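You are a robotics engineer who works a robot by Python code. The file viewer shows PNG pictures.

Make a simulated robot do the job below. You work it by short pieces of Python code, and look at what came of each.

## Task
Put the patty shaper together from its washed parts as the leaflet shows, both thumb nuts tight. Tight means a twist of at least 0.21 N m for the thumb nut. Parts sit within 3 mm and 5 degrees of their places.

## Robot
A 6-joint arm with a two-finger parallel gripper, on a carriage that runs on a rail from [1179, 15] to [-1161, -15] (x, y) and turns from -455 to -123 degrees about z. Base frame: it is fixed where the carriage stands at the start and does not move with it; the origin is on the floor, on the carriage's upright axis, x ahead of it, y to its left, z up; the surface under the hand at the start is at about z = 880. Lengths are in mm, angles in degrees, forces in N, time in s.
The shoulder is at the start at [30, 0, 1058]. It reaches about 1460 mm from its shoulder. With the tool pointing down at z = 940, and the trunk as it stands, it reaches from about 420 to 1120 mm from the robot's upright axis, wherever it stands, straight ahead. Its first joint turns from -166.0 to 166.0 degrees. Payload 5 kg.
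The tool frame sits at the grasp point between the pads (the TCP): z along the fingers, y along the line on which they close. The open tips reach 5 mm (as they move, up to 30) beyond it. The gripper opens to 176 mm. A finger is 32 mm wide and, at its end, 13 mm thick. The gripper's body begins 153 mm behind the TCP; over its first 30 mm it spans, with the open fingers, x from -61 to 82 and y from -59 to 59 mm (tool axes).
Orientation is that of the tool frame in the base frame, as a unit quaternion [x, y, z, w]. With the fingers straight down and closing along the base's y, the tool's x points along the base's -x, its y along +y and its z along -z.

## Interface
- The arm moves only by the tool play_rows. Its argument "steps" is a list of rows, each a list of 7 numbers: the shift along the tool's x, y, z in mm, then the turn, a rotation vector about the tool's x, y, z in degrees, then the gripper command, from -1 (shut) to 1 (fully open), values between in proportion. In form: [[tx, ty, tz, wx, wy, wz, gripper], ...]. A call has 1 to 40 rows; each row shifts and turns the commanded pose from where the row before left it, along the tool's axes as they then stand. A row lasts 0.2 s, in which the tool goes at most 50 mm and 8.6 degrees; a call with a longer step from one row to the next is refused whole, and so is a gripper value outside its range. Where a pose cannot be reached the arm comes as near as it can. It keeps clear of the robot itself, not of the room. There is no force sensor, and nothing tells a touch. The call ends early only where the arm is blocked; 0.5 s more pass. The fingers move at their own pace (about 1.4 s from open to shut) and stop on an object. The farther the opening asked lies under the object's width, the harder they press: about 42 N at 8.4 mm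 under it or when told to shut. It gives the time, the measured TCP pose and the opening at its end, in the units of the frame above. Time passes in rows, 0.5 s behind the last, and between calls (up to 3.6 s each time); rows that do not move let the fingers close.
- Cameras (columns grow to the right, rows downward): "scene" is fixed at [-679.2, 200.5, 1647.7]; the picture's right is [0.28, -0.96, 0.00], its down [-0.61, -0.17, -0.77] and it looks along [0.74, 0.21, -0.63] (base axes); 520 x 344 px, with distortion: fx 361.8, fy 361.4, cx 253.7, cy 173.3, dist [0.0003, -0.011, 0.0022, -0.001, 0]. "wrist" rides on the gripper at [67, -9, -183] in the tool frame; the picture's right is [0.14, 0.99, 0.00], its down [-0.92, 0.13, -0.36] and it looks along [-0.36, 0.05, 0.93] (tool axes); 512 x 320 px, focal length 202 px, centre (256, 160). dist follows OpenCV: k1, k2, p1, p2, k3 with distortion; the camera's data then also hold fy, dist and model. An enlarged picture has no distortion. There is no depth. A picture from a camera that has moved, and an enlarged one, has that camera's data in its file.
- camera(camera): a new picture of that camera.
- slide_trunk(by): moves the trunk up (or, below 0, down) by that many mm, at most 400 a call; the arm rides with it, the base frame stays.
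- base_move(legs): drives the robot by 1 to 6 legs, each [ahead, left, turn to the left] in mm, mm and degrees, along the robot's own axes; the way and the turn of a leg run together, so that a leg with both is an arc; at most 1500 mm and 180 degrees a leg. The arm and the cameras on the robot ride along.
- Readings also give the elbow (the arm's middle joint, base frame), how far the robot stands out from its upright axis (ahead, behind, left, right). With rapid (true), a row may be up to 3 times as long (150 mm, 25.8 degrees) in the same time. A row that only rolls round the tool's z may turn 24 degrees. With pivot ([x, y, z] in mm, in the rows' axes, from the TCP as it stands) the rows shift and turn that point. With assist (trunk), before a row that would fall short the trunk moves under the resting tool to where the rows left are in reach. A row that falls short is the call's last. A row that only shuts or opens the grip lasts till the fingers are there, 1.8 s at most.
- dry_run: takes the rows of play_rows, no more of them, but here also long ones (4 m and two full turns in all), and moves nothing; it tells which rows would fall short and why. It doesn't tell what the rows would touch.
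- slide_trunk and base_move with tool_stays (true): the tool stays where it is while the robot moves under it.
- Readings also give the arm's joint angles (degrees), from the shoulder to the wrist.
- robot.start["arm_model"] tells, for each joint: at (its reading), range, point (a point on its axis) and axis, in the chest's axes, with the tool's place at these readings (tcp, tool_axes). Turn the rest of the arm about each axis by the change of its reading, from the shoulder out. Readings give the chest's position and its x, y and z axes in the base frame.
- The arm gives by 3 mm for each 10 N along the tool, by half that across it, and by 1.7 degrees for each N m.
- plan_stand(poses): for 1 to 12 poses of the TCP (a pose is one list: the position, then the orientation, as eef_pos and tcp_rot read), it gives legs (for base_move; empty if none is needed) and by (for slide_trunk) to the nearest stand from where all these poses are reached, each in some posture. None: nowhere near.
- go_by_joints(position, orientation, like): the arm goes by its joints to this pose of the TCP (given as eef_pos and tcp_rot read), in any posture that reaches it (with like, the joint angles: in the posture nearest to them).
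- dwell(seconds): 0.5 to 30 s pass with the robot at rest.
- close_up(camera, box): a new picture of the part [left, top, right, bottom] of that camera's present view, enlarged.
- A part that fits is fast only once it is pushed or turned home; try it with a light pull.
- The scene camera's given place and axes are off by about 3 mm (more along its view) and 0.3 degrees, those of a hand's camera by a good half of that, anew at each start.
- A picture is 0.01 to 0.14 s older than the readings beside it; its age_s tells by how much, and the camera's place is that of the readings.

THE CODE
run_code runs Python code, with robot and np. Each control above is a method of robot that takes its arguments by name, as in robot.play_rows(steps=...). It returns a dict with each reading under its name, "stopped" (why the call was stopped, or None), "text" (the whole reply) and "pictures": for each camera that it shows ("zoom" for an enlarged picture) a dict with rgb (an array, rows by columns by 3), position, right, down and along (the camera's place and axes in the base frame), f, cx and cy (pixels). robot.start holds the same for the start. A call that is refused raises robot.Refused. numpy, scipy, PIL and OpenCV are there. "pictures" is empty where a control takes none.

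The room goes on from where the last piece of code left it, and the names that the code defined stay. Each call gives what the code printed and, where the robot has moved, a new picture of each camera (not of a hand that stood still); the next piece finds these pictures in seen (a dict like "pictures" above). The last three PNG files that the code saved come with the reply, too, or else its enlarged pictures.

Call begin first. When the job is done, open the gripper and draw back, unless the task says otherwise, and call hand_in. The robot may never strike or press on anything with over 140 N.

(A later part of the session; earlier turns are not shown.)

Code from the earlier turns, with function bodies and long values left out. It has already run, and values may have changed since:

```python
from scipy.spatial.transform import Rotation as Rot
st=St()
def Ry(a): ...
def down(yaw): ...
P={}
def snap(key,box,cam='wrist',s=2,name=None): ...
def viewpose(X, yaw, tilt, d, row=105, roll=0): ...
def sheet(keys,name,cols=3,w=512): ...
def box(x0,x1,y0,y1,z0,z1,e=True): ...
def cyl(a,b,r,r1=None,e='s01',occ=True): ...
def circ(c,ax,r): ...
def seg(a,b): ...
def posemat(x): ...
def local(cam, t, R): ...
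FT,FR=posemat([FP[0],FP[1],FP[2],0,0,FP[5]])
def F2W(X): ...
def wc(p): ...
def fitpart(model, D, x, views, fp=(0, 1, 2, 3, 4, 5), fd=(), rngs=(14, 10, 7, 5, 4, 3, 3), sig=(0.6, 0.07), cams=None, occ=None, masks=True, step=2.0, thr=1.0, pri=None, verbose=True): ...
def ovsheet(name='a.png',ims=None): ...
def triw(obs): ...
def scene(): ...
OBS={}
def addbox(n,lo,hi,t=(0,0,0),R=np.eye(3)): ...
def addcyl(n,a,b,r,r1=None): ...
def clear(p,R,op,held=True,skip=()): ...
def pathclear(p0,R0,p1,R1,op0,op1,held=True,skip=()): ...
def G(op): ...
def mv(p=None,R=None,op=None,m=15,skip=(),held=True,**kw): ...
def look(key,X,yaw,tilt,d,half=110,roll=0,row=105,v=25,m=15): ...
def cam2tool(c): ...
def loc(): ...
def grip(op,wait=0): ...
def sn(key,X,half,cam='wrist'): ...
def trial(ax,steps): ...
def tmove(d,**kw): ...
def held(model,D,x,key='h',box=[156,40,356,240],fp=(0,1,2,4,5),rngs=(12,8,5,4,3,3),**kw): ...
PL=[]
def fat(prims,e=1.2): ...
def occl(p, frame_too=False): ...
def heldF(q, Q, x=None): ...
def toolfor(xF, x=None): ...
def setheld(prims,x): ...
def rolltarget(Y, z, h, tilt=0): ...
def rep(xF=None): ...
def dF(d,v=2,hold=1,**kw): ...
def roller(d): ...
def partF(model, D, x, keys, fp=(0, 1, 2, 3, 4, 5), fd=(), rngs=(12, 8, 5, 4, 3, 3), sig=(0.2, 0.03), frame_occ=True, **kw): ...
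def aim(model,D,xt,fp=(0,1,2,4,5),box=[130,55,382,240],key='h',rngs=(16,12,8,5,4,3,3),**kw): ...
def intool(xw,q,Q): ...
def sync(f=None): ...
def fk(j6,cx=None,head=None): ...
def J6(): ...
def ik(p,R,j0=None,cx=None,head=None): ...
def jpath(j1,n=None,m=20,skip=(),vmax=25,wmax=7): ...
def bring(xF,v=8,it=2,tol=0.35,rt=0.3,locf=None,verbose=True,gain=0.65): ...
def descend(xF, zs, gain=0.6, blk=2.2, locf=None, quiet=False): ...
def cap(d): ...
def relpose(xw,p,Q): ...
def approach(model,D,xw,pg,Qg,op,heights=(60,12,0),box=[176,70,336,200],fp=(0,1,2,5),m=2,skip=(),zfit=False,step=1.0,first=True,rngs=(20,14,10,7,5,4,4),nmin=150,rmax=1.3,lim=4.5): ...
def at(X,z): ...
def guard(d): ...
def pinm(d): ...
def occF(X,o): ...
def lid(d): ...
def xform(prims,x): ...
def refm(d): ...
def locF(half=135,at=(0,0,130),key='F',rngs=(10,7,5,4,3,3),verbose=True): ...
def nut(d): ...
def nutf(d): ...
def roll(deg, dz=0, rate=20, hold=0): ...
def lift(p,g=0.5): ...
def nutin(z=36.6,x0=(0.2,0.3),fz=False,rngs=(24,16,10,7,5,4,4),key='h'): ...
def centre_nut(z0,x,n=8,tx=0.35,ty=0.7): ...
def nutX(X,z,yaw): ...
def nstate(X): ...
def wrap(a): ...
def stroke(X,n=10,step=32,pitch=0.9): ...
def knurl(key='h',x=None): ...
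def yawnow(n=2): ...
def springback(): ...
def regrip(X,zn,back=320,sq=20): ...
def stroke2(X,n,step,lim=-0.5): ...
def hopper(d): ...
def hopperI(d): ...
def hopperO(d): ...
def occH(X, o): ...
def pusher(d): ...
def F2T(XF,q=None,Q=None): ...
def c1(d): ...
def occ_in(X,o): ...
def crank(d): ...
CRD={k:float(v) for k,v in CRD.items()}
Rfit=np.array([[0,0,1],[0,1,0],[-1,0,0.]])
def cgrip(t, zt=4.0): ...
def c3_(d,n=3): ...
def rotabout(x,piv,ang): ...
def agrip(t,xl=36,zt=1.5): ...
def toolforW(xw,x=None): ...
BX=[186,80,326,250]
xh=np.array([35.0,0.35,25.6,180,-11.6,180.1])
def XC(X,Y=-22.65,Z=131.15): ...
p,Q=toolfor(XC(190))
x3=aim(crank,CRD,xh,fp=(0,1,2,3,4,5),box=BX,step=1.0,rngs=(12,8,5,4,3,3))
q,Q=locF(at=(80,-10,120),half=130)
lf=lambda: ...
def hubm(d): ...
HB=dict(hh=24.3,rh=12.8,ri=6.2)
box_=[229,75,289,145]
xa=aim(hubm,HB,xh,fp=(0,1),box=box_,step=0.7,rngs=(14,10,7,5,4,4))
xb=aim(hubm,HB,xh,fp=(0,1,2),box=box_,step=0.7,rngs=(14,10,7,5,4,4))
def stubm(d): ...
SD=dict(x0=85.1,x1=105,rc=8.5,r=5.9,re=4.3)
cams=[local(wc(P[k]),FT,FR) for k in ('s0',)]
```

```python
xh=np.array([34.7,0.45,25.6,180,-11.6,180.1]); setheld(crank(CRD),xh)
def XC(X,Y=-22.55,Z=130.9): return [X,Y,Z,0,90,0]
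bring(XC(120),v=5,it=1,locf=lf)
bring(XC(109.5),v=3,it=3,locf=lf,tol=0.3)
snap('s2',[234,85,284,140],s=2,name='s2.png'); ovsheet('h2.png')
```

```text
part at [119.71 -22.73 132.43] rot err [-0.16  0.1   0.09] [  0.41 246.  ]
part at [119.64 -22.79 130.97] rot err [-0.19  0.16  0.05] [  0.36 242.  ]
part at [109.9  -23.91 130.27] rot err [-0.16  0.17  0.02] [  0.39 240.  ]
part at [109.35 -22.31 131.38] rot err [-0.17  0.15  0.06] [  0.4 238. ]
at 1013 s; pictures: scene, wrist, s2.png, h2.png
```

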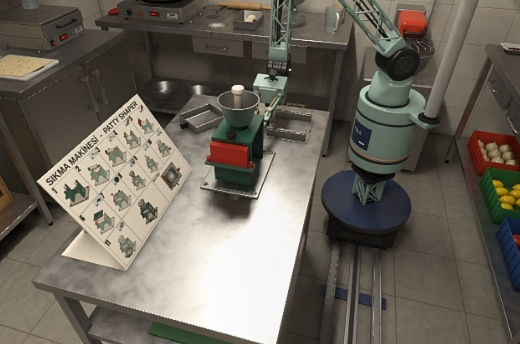

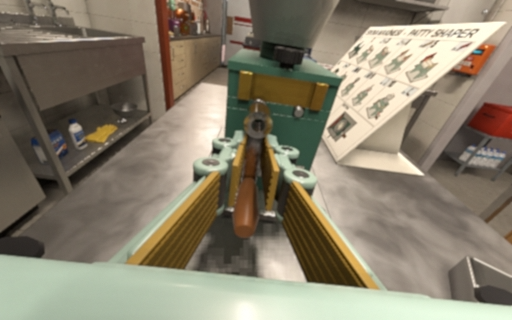

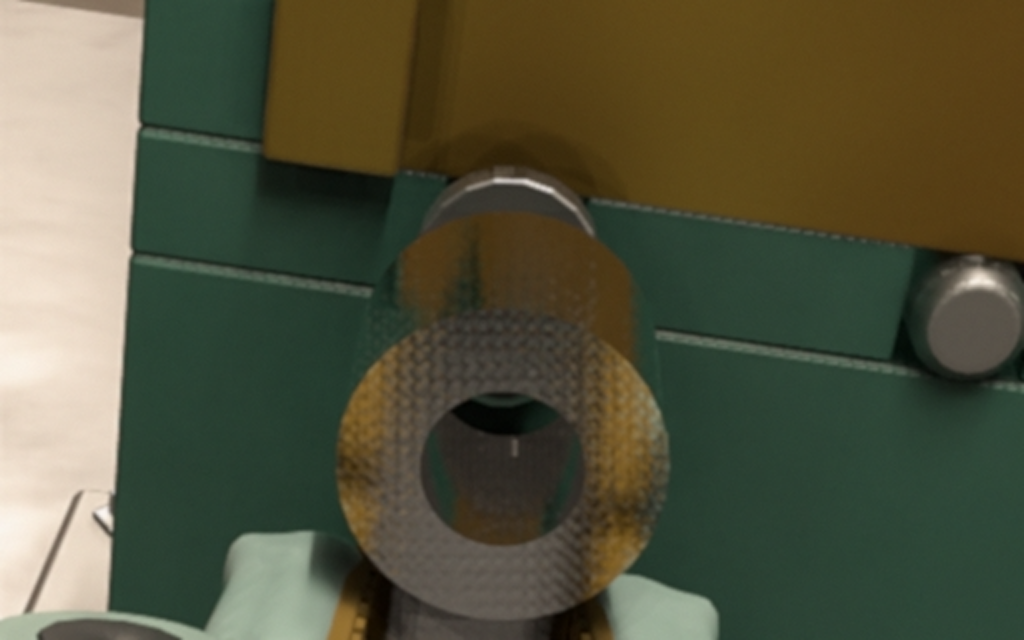

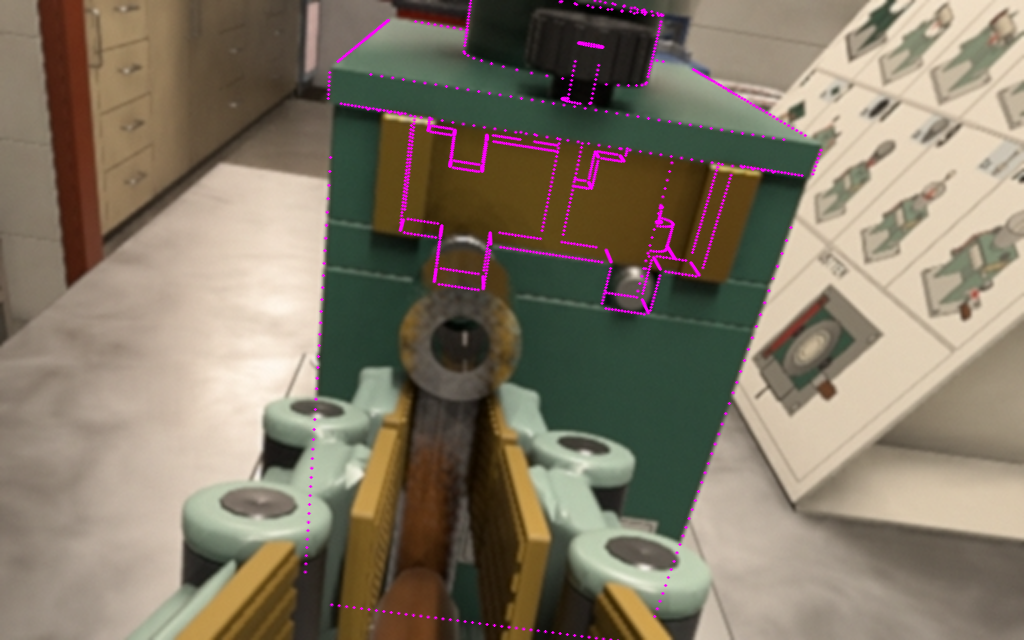

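```python
def pushX(xs_,tgt,gain=0.5,blk=2.0):
    t,R=heldF(st.q,st.Q); xc_=t[0]; Rf=Rot.from_matrix(posemat(tgt)[1])
    for X in xs_:
        dF([X-xc_,gain*(tgt[1]-t[1]),gain*(tgt[2]-t[2])]); xc_=X
        q,Q=lf(); t,R=heldF(q,Q); print('want',X,'part at',t,'rot',np.degrees((R*Rf.inv()).as_rotvec()),np.round(st.res,2))
        if t[0]-X>blk: print('BLOCKED'); return False
    return True
ok=pushX([106.5,104,101.5,99],XC(0))
snap('s3',[234,85,284,140],s=2,name='s3.png')
```

```text
want 106.5 part at [106.38 -21.72 130.94] rot [-0.16  0.13  0.12] [  0.31 237.  ]
want 104 part at [103.53 -22.56 130.57] rot [-0.14  0.15  0.11] [  0.41 237.  ]
want 101.5 part at [102.56 -21.72 130.37] rot [-0.14  0.15  0.1 ] [  0.41 235.  ]
want 99 part at [ 98.85 -21.53 131.01] rot [-0.14  0.11  0.13] [  0.41 225.  ]
at 1016 s; pictures: scene, wrist, s3.png
```

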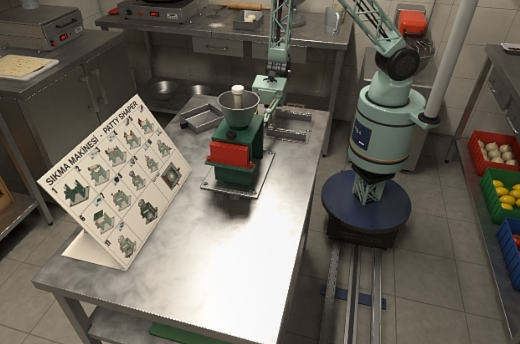

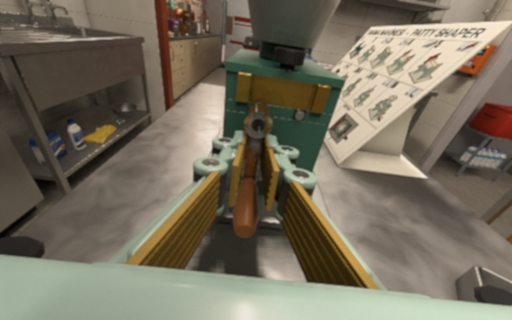

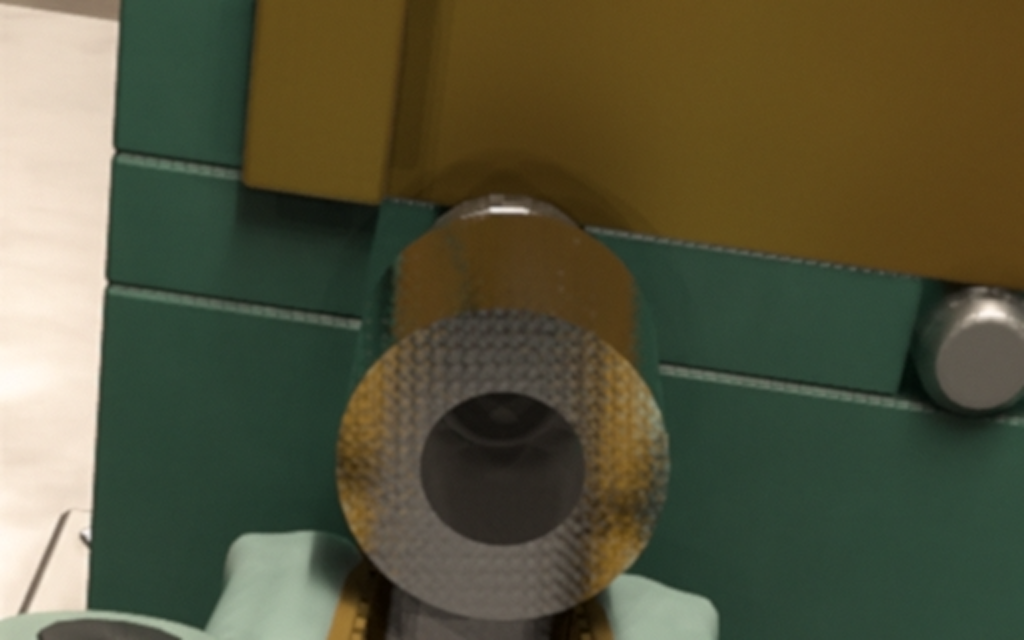

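```python
ok=pushX([95,91,88,85.5],XC(0,Y=-22.1),gain=0.3)
snap('s4',[234,85,284,140],s=2,name='s4.png')
x3=aim(hubm,HB,xh,fp=(0,1),box=box_,step=0.7,rngs=(14,10,7,5,4,4)); print(x3-xh)
```

```text
want 95 part at [ 95.25 -23.29 131.12] rot [-0.12  0.16  0.08] [  0.35 223.  ]
want 91 part at [ 90.95 -22.03 131.14] rot [-0.17  0.13  0.13] [  0.4 204. ]
want 88 part at [ 88.1  -21.65 130.61] rot [-0.13  0.16  0.15] [  0.37 210.  ]
want 85.5 part at [ 85.92 -22.21 130.75] rot [-0.16  0.18  0.06] [  0.27 205.  ]
fit [ 34.77   0.41  25.6  180.   -11.6  180.1 ] {} res 1.26 160 sd [0.03 0.03]
[ 0.07 -0.04  0.    0.    0.    0.  ]
at 1019 s; pictures: scene, wrist, s4.png, h.png
```

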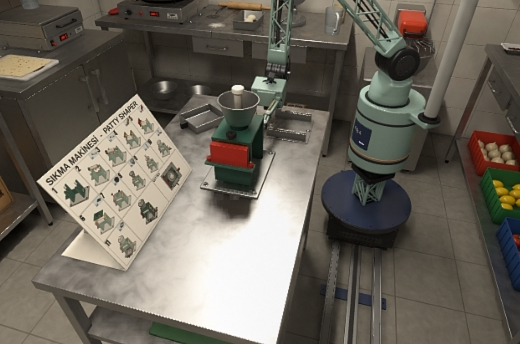

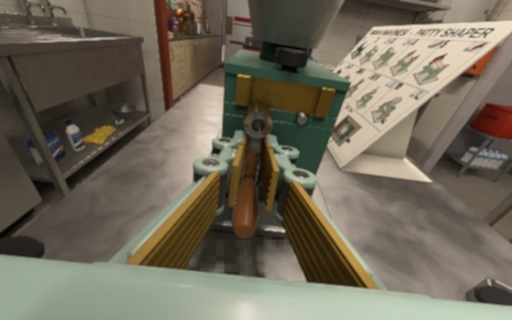

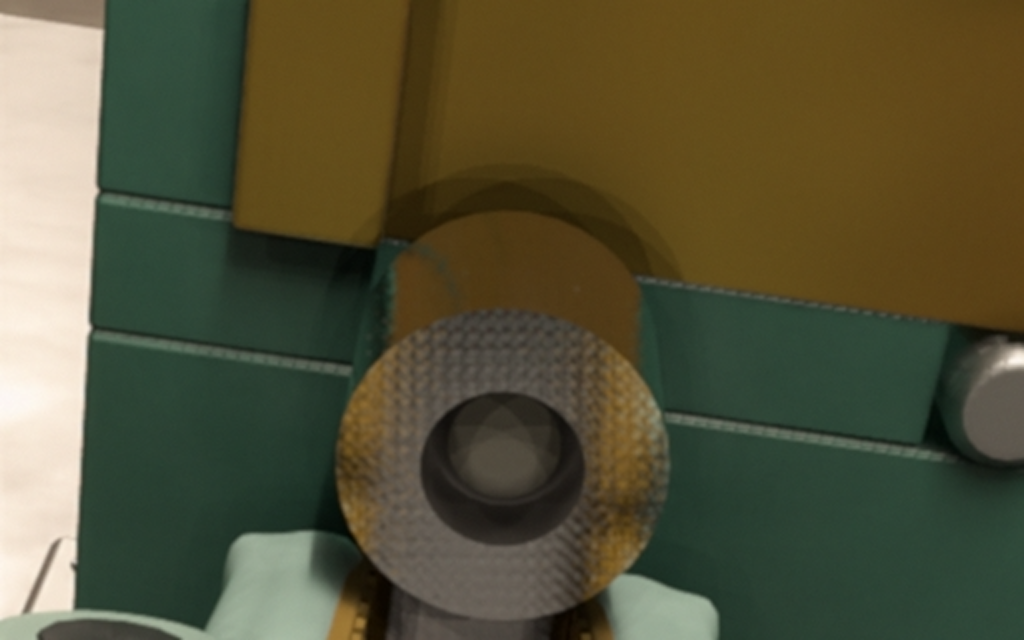

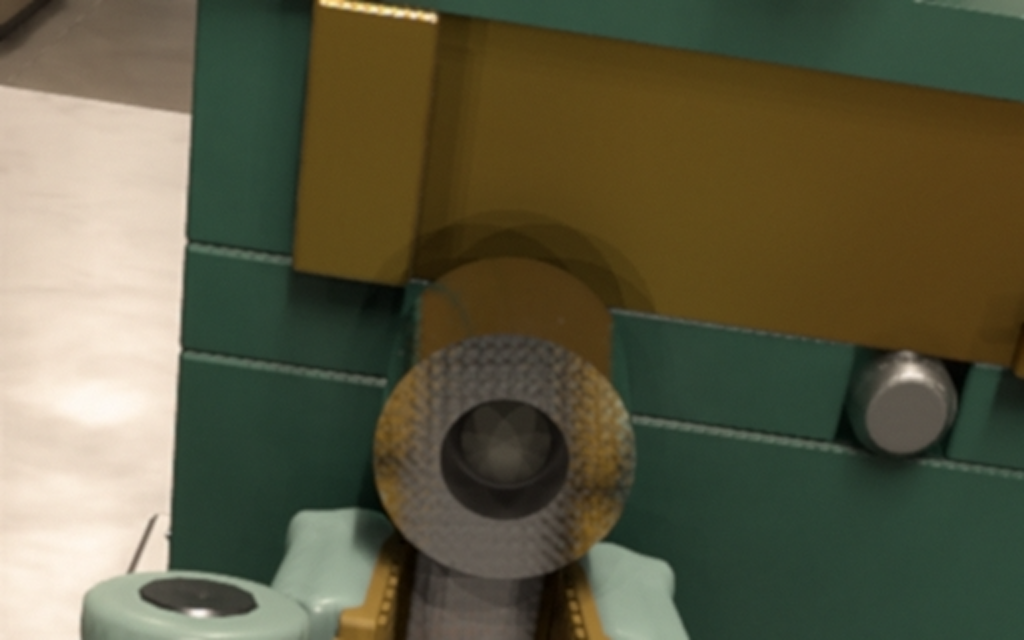

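```python
for i in range(4):
    dF([-1.7,0,0],hold=2); q,Q=lf(); t,R=heldF(q,Q)
    print('cmd',heldF(st.cp,st.cR)[0],'part',t,np.degrees((R*Rot.from_matrix(Rfit).inv()).as_rotvec()),np.round(st.res,2))
snap('s5',[234,85,284,140],s=2,name='s5.png')
x3=aim(crank,CRD,xh,fp=(0,1,2,3,4,5),box=BX,step=1.0,rngs=(8,5,4,3,3)); print(x3-xh); ovsheet('h.png')
```

```text
cmd [ 84.15 -22.91 130.67] part [ 84.16 -22.11 130.8 ] [-0.14 -0.15 -0.06] [  0.43 194.  ]
cmd [ 82.45 -22.91 130.67] part [ 83.42 -22.09 130.81] [-0.13 -0.13  0.2 ] [  0.37 193.  ]
cmd [ 80.75 -22.91 130.67] part [ 83.4  -22.14 130.81] [-0.17 -0.11  0.1 ] [  0.38 194.  ]
cmd [ 79.05 -22.91 130.67] part [ 83.36 -22.44 130.79] [-0.16 -0.05 -0.05] [  0.35 192.  ]
fit [ 35.78   0.62  23.79 180.91 -13.05 179.62] {} res 0.67 258 sd [0.27 0.07 0.55 0.14 0.42 0.08]
[ 1.08  0.17 -1.81  0.91 -1.45 -0.48]
at 1022 s; pictures: scene, wrist, s5.png, h.png
```

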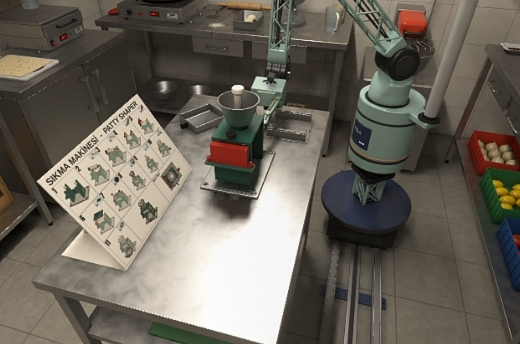

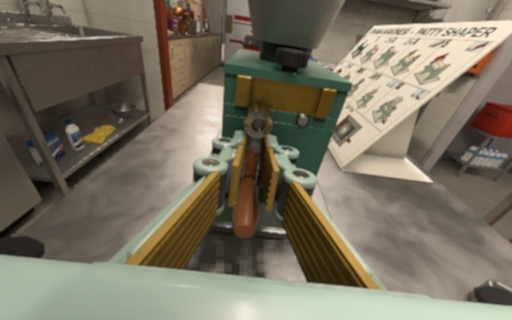

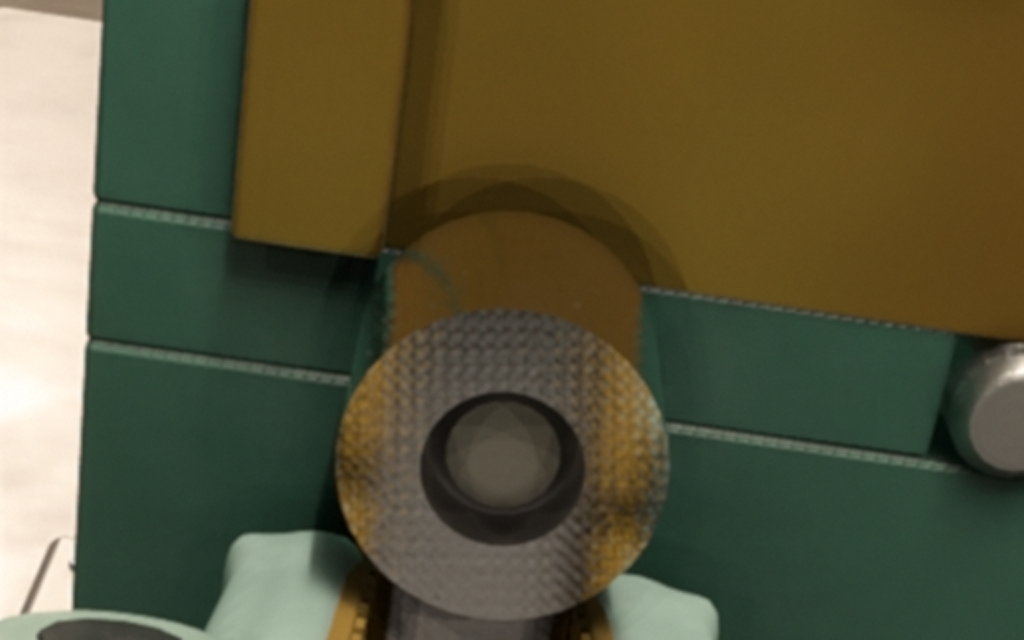

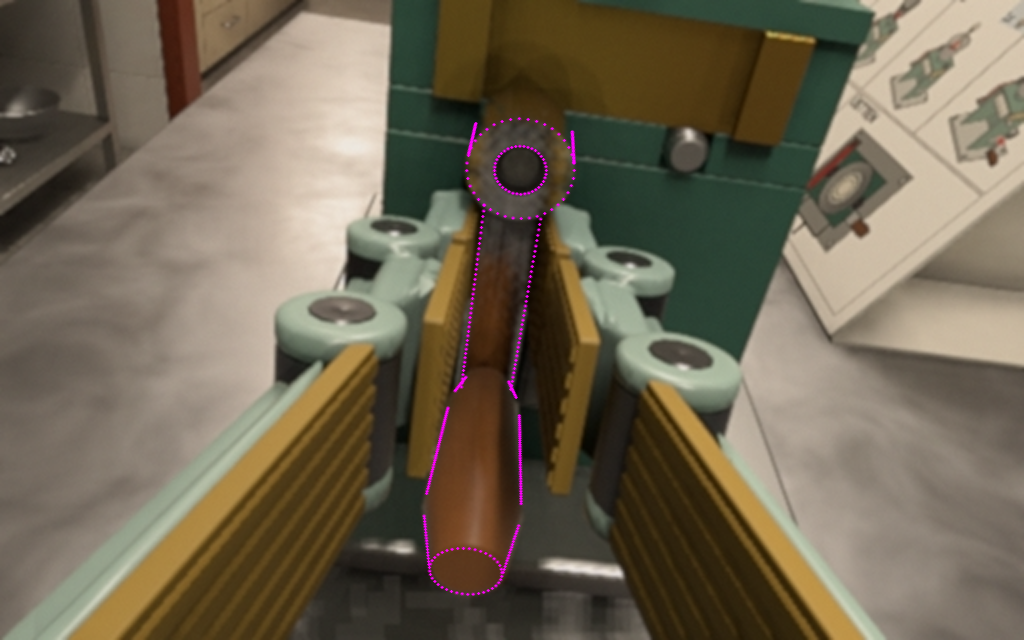

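```python
def rep(tag=''):
    q,Q=lf(); t,R=heldF(q,Q)
    print(tag,'cmd',heldF(st.cp,st.cR)[0],'part',t,np.degrees((R*Rot.from_matrix(Rfit).inv()).as_rotvec()),np.round(st.res,2))
dF([-2.5,0,0],hold=3); rep('push')
dF([6.8,0,0],hold=2); rep('neutral')
for i in range(3):
    dF([1.3,0,0],hold=2); rep('pull')
snap('s6',[234,85,284,140],s=2,name='s6.png')
```

```text
push cmd [ 76.55 -22.91 130.67] part [ 83.39 -22.41 130.76] [ 0.08 -0.08  0.01] [  0.38 202.  ]
neutral cmd [ 83.35 -22.91 130.67] part [ 83.45 -22.78 130.77] [ 0.16  0.04 -0.04] [  0.42 190.  ]
pull cmd [ 84.65 -22.91 130.67] part [ 84.16 -22.63 130.79] [0.01 0.08 0.09] [  0.41 194.  ]
pull cmd [ 85.95 -22.91 130.67] part [ 86.78 -22.82 131.34] [0.03 0.55 0.06] [  0.44 201.  ]
pull cmd [ 87.25 -22.91 130.67] part [ 88.92 -23.22 131.35] [0.01 0.44 0.07] [  0.35 212.  ]
at 1027 s; pictures: scene, wrist, s6.png
```

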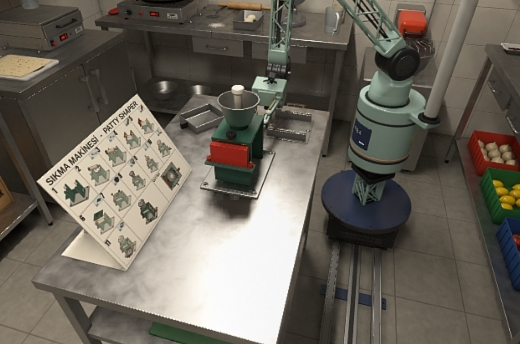

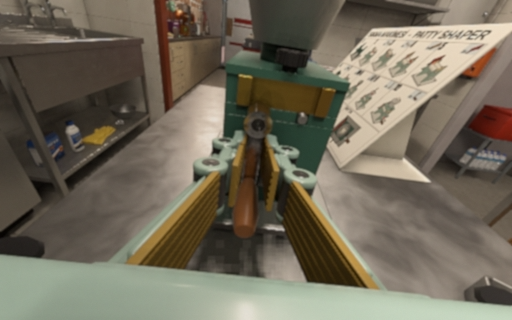

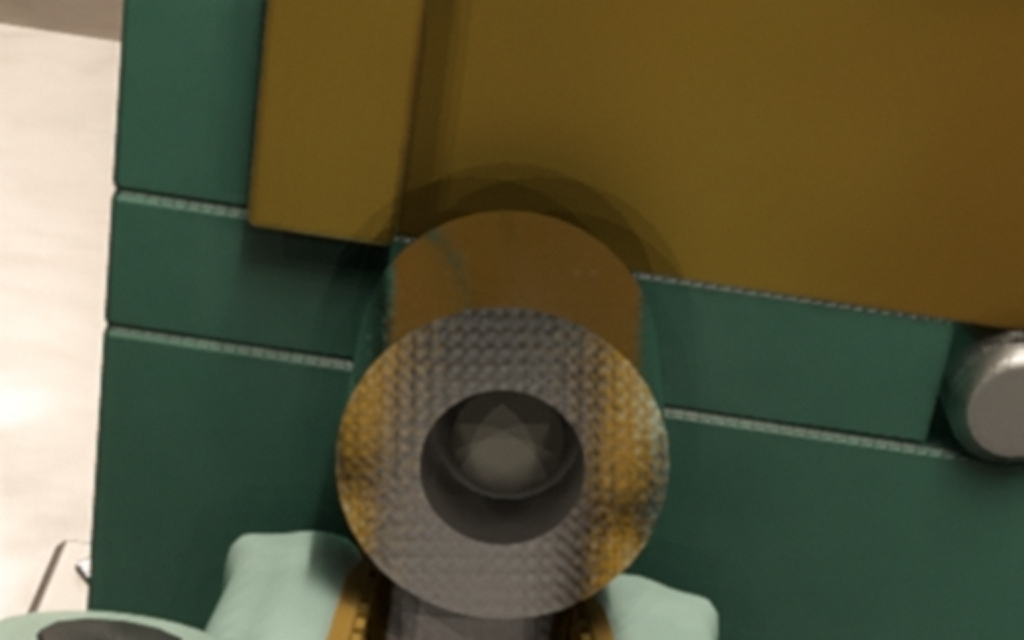

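```python
dF([-3,0.3,-0.2],hold=2); rep('back')
dF([-3,0.3,0],hold=2); rep('home')
dF([-3,0,0],hold=2); rep('push')
dF([4,0,0],hold=2); rep('relax')
print([k for k in P if k[0] in 'lL'])
import os; print(sorted(os.listdir('/workdir/runs/start0'))[:80])
```

```text
back cmd [ 84.25 -22.61 130.47] part [ 86.   -23.39 131.32] [0.01 0.47 0.08] [  0.37 196.  ]
home cmd [ 81.25 -22.31 130.47] part [ 83.46 -22.71 131.09] [ 0.02  0.69 -0.02] [  0.36 207.  ]
push cmd [ 78.25 -22.31 130.47] part [ 83.47 -22.6  131.09] [-0.04  0.97 -0.  ] [  0.43 205.  ]
relax cmd [ 82.25 -22.31 130.47] part [ 83.47 -22.52 131.02] [0.03 0.72 0.02] [  0.41 212.  ]
['l0', 'l1', 'l2']
['.link', '.mark', '.new', '.shown', 'a.png', 'b.png', 'c.png', 'c0.png', 'c1.png', 'c2.png', 'c3.png', 'c4.png', 'c5.png', 'c6.png', 'h.png', 'h0.png', 'h1.png', 'h2.png', 'k10.png', 'k20.png', 'k21.png', 'k22.png', 'l0.png', 'l1.png', 'l2.png', 'lib.py', 'm0.png', 'm0a.png', 'm0b.png', 'm1.png', 'm2.png', 'm3.png', 'n10.png', 'n11.png', 'n12.png', 'n20.png', 'now.json', 'p0.png', 'p1.png', 'p2.png', 'pics', 'printed.txt', 'r0.png', 'r1.png', 'r2.png', 'r3.png', 's.png', 's0.png', 's1.png', 's2.png', 's3.png', 's4.png', 's5.png', 's6.png', 'sh.png', 'u0.png', 'u1.png', 'u2.png', 'w.png', 'z.png', 'z1.png', 'z2.png', 'z3.png']
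at 1030 s; pictures: scene, wrist, 2368_zoom.png, 2371_zoom.png, 2374_zoom.png
```

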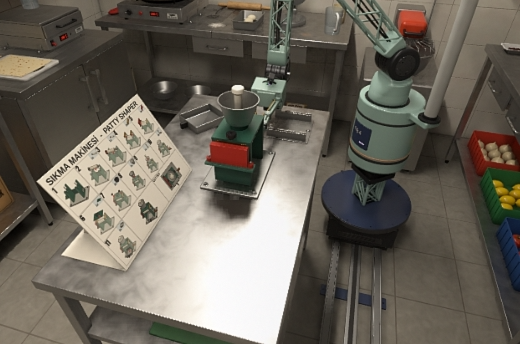

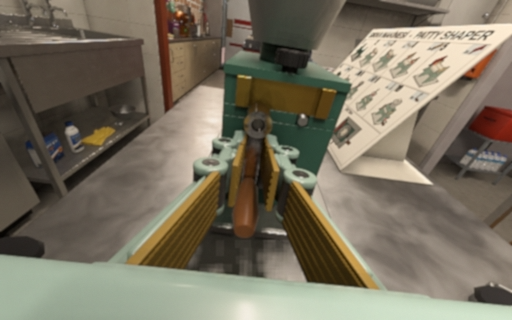

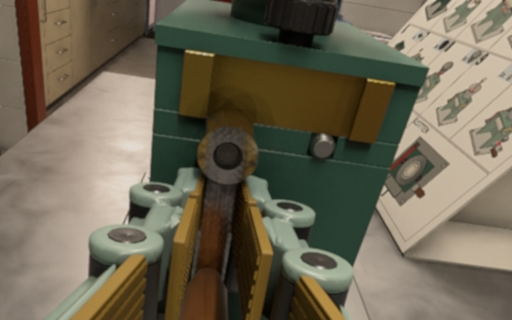

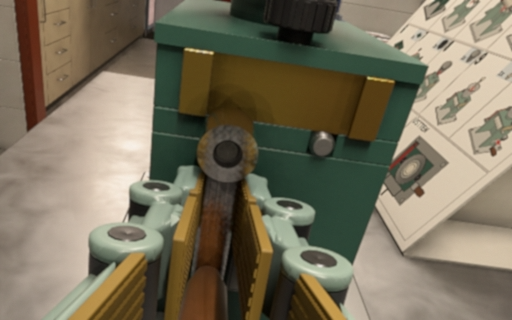

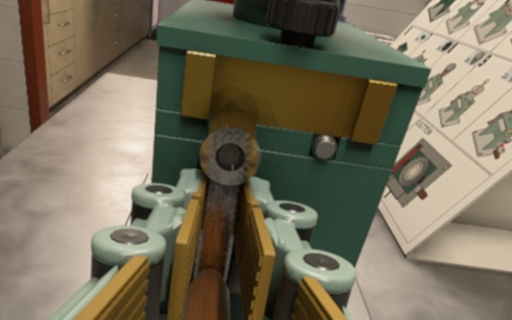

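```python
grip(24); grip(52,wait=1); st.hp=None; st.held=None
dF([12,0,2],v=3); dF([85,0,15],v=10,hold=2)
q,Q=sync(lf); P['cv0']=P['F']
XCm=np.array([84,-22.5,131,0,90,0.])
def crankF(d):  # the crank in the frame's axes: hub along +X, arm down
    M=Rfit; out=[]
    for pr in crank(d):
        if pr[0]=='cyl': out.append(('cyl',M@pr[1],M@pr[2])+tuple(pr[3:]))
        elif pr[0]=='circ': out.append(('circ',M@pr[1],M@pr[2],pr[3]))
        elif pr[0]=='seg': out.append(('seg',M@pr[1],M@pr[2]))
        else: a,b=M@pr[1],M@pr[2]; out.append(('box',np.minimum(a,b),np.maximum(a,b),pr[3]))
    return out
CRD['w']=8.6
x=partF(crankF,CRD,np.array([84,-22.5,131,0,0,0.]),['cv0'],fp=(1,2,3),step=1.0); ovsheet('h.png')
```

```text
opening 23.9
opening 52.0
fit [ 84.   -23.22 130.04  -0.05   0.     0.  ] {} res 0.84 326 sd [0.22 0.23 0.08]
at 1036 s; pictures: scene, wrist, h.png
```

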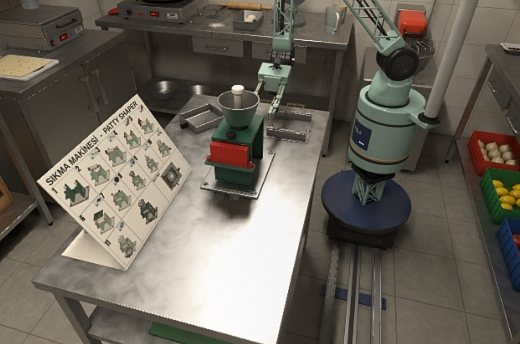

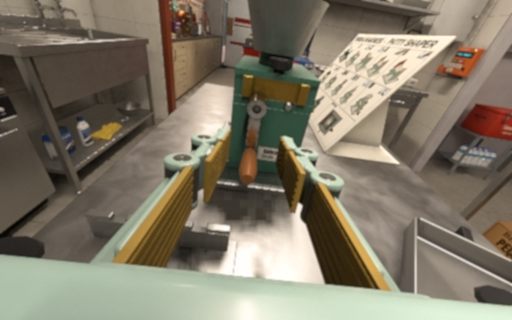

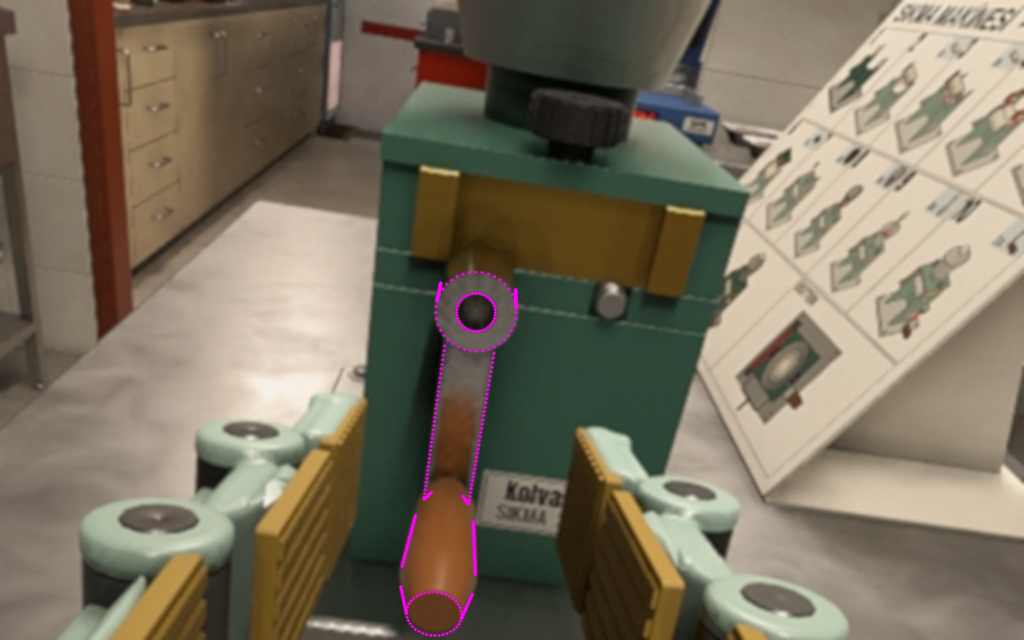

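```python
XCm=np.array([84.3,-22.6,130.8,0,0,0.]); PL.append((crankF(CRD),list(XCm)))
addcyl('crankHub',F2W([84,-22.6,131]),F2W([109,-22.6,131]),13.5); addbox('crankArm',[84,-32,39],[94,-13,131],FT,FR); addcyl('crankHandle',F2W([90,-22.6,51]),F2W([164,-22.6,51]),13.5)
mv(st.cp+[25,0,70],st.cR,m=10,quiet=True)
for yaw,tilt in ((95,45),(100,55),(90,35)):
    p,Q=viewpose(F2W([95,-22,115]),yaw,tilt,330); print(yaw,tilt,p,ik(p,Q)[0],c3_(clear(p,Q,52)))
p,Q=viewpose(F2W([95,-22,115]),95,45,330)
print(c3_(pathclear(st.cp,st.cR,p,Q,52,52)) if isinstance(pathclear(st.cp,st.cR,p,Q,52,52),dict) else pathclear(st.cp,st.cR,p,Q,52,52))
```

```text
95 45 [ 330.08  412.83 1124.47] [-37.4  16.8 119.  116.1 -48.1 -62.2] [('hopperP', 38.7), ('lidP', 47.8), ('frame109', 54.7)]
100 55 [ 340.59  393.05 1108.75] [-42.   17.7 127.9  97.4 -51.2 -43.2] [('lidP', 53.0), ('frame109', 58.7), ('hopperP', 64.6)]
90 35 [ 323.13  435.95 1136.37] [-32.2  17.5 110.5 134.3 -49.2 -79.3] [('hopperP', 13.2), ('lidP', 47.2), ('pusherP', 52.9)]
[('hopperP', 38.370480533382384), ('lidP', 38.72361179495604), ('nutB', 43.56103291915302), ('frame109', 47.11337321832768), ('capB', 50.94534441398481), ('frame_stud112', 58.30516156292193), ('crankHub', 64.33425311478476), ('rollRs', 72.35038976477358), ('lidC', 72.61217337740989), ('frame108', 73.21526307780402), ('pusherP', 74.53987926539011), ('rollR', 75.74581571886603), ('crankArm', 81.74468512534754), ('frame106', 84.8989733738793), ('frame107', 85.932220673226), ('frame111', 93.26693546284959), ('rollB', 95.01481676067476), ('frame110', 102.69762541531), ('crankHandle', 109.06072897860113), ('rackA', 119.77282653425013), ('rackB', 124.03149364772378), ('frame52', 134.1183879006812), ('capA', 134.49536336158545), ('nutA', 136.27690307570597), ('frame51', 145.78554750686996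), ('frame_stud57', 150.41077598513144), ('frame49', 152.19947697261722), ('guardP', 155.0456502478317), ('rack', 156.86191655302932), ('frame50', 161.39977523057124), ('table', 161.70995998932722), ('rollRg', 163.4889336225918), ('frame0', 166.90913818020246), ('frame114', 167.2876284682914), ('guardL', 171.8578311881607), ('frame113', 176.3466664538661), ('frame55', 177.3122792270646), ('frame_stud53', 178.5494918322923), ('tray', 180.1143131613278), ('rollBg', 180.60728592963773), ('frame54', 183.6519365193859), ('frame_stud56', 232.20263447212602), ('leaflet', 308.99603051390386), ('leaflet2', 320.9678001553666)]
at 1037 s; pictures: scene, wrist
```

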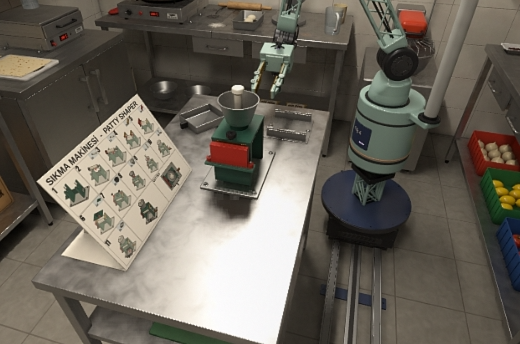

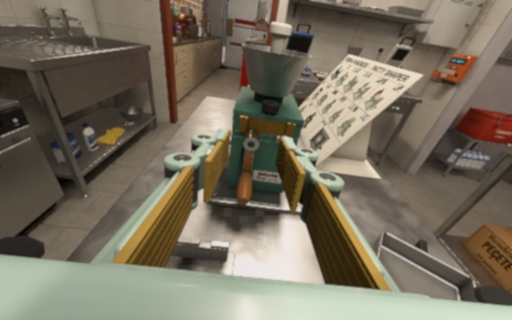

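```python
mv([540,620,1100],down(180)*Ry(-20),op=120,m=15,v=20,w=6,quiet=True); sync()
Xt=np.array([480,768,895.])
look('t0',Xt,135,0,340,half=130)
look('t1',Xt,205,30,330,half=130)
look('t2',Xt,150,35,330,half=130)
look('t3',Xt,90,30,330,half=130)
sheet(['t0','t1','t2','t3'],'z.png',cols=2,w=768)
```

```text
t 1046.0 p [ 455.3  790.5 1050.9] err [0.61 3.05 0.78] rerr [-0.11, 0.04, -0.03] open 120.0 J [6.6, 38.7, 0.0, 75.8, 0.0, 65.6, -12.9] stop None
t 1049.3 p [ 523.8  782.5 1036.1] err [ 1.86 -0.33 -0.97] rerr [-0.23, -0.27, -0.18] open 120.0 J [21.5, 38.0, 0.0, 84.9, 32.8, 65.7, -113.7] stop None
t 1052.0 p [ 528.9  736.1 1030.1] err [ 2.12  0.06 -2.57] rerr [0.08, 0.08, -0.3] open 120.0 J [17.7, 24.2, 0.0, 115.4, 62.4, 24.0, -93.5] stop None
t 1055.7 p [ 479.3  722.8 1037.2] err [ 3.59 -0.92  0.13] rerr [-0.0, -0.16, -0.04] open 120.0 J [-2.0, 25.6, 0.0, 109.1, -43.0, 28.6, 75.9] stop None
at 1056 s; pictures: scene, wrist, t2.png, t3.png, z.png
```

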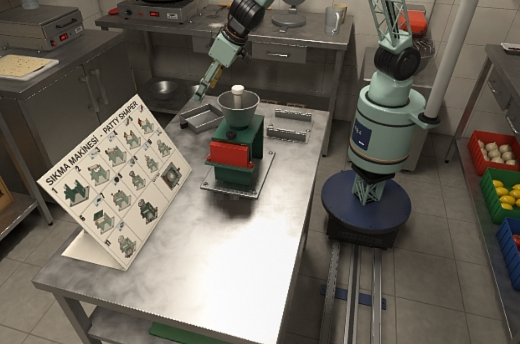

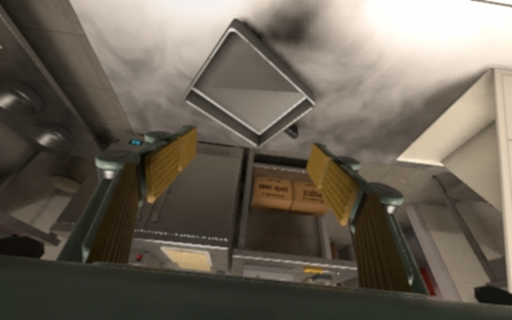

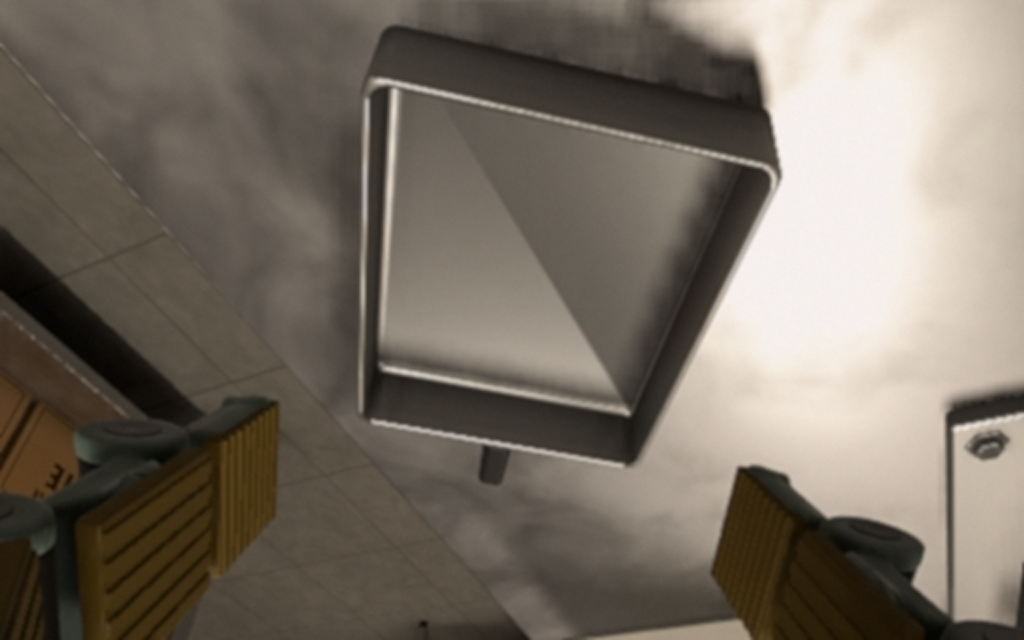

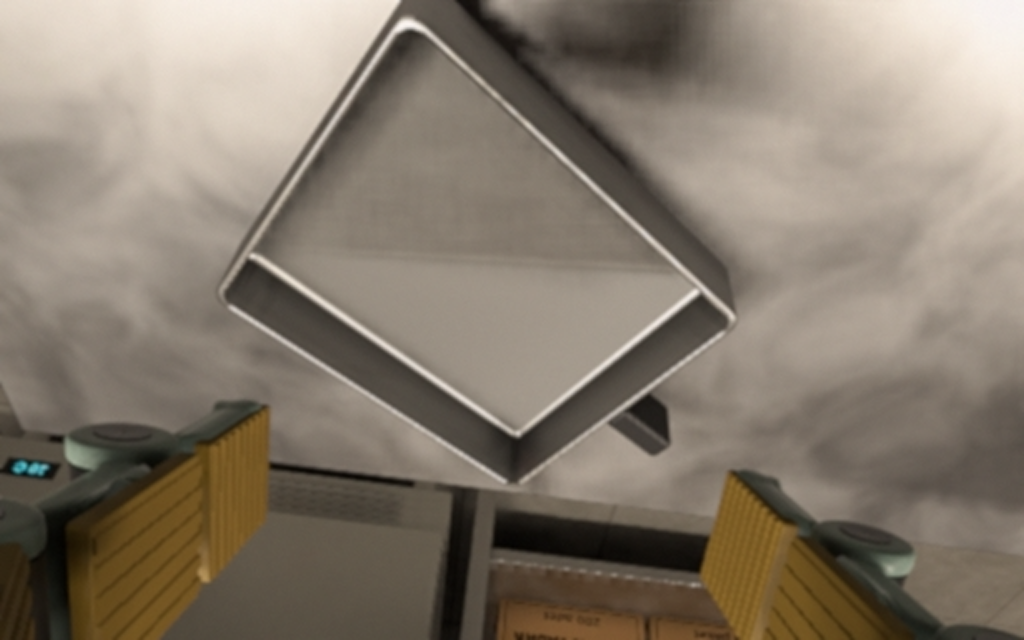

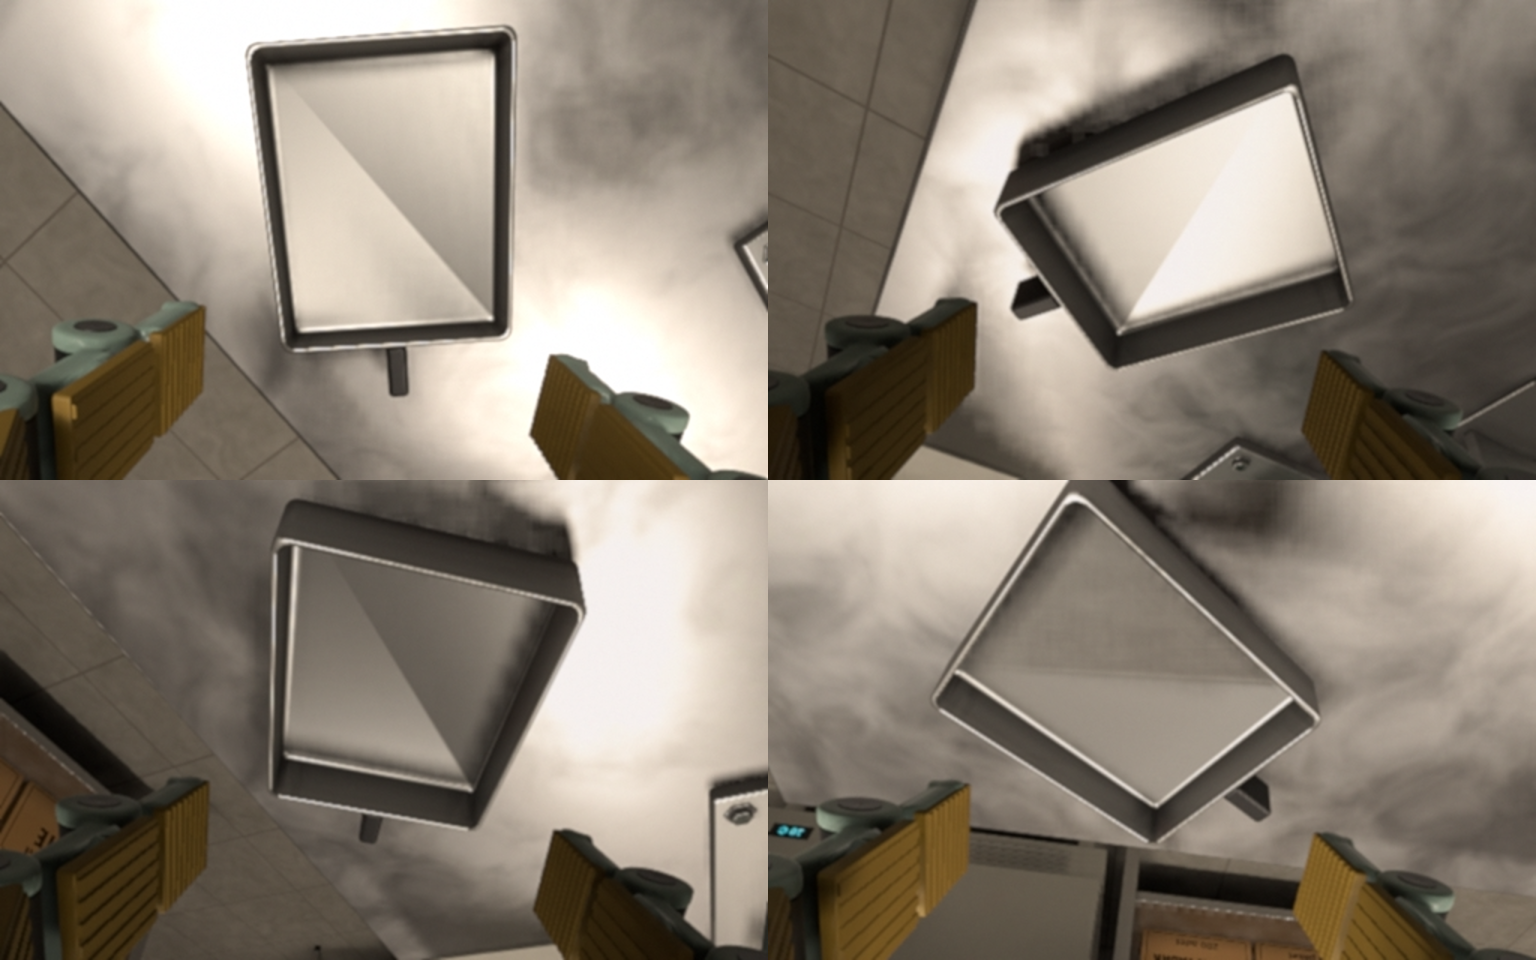

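```python
s=1024/768
A=triw([('t0',249*s,47*s),('t1',(1296-768)*s,88*s),('t2',370,82),('t3',222,295)])
B=triw([('t0',514*s,28*s),('t1',(1351-768)*s,306*s),('t2',778,172),('t3',407,20)])
C=triw([('t0',510*s,335*s),('t1',(1115-768)*s,366*s),('t2',632,465),('t3',734,321)])
Dd=triw([('t0',286*s,349*s),('t1',(997-768)*s,211*s),('t2',362,417),('t3',513,484)])
T=triw([('t0',399*s,395*s),('t1',(1015-768)*s,314*s),('t2',490,483),('t3',660,451)])
for v in (A,B,C,Dd,T): print(v)
A,B,C,Dd=[v[0] for v in (A,B,C,Dd)]
cen=(A+B+C+Dd)/4; ydir=(A+B-C-Dd)/2; print(cen,np.linalg.norm(ydir),np.linalg.norm((A+Dd-B-C)/2),np.degrees(np.arctan2(ydir[1],ydir[0]))-90)
```

```text
(array([586.24, 762.47, 913.21]), [1.24, 0.62, 0.58, 0.28])
(array([519.33, 661.33, 914.06]), [0.36, 0.49, 0.71, 0.54])
(array([398.65, 740.78, 912.11]), [0.95, 1.72, 0.42, 0.68])
(array([465.81, 842.11, 913.41]), [1.3, 0.63, 0.92, 0.38])
(array([406.45, 809.02, 912.97]), [0.82, 0.01, 1.23, 0.56])
[492.51 751.67 913.2 ] 144.4406377595027 121.41959914782304 -123.41768654812151
at 1056 s; pictures: none, as the robot has not moved
```

```python
def tray(d):
    g=type('G',(),d); W,L,H=g.W,g.L,g.H; r=7; t=2.2; o=[]
    for s_ in (-1,1):
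        o+=[box(*sorted((s_*W,s_*(W-t))),-L+2,L-2,0,H-0.3,e=False),box(-W+2,W-2,*sorted((s_*L,s_*(L-t))),0,H-0.3,e=False)]
        o+=[seg((s_*W,-L+r,H),(s_*W,L-r,H)),seg((-W+r,s_*L,H),(W-r,s_*L,H))]
        o+=[seg((s_*(W-g.t),-L+r,H),(s_*(W-g.t),L-r,H)),seg((-W+r,s_*(L-g.t),H),(W-r,s_*(L-g.t),H))]
    o+=[box(-g.tw,g.tw,-L-g.tl,-L,g.tz0,g.tz1)]
    return o
TD=dict(W=62.3,L=73.8,H=33.3,t=2.2,tw=4.5,tl=29,tz0=6,tz1=31)
xt_=np.array([492.5,751.7,879.8,0,0,-123.4])
xt_,TD=fitpart(tray,TD,xt_,['t0','t1','t2','t3'],fp=(0,1,5),fd=('W','L','H','tw','tl','tz0','tz1'),step=1.5,rngs=(6,5,4,3,3,2,2)); ovsheet('h.png')
```

```text
fit [ 491.75  751.97  879.8     0.      0.   -123.49] {'W': 62.2, 'L': 74.6, 'H': 32.4, 'tw': 4.5, 'tl': 28.1, 'tz0': 9.4, 'tz1': 33.1} res 0.48 1274 sd [0.37 0.33 0.05]
at 1056 s; pictures: h.png
```

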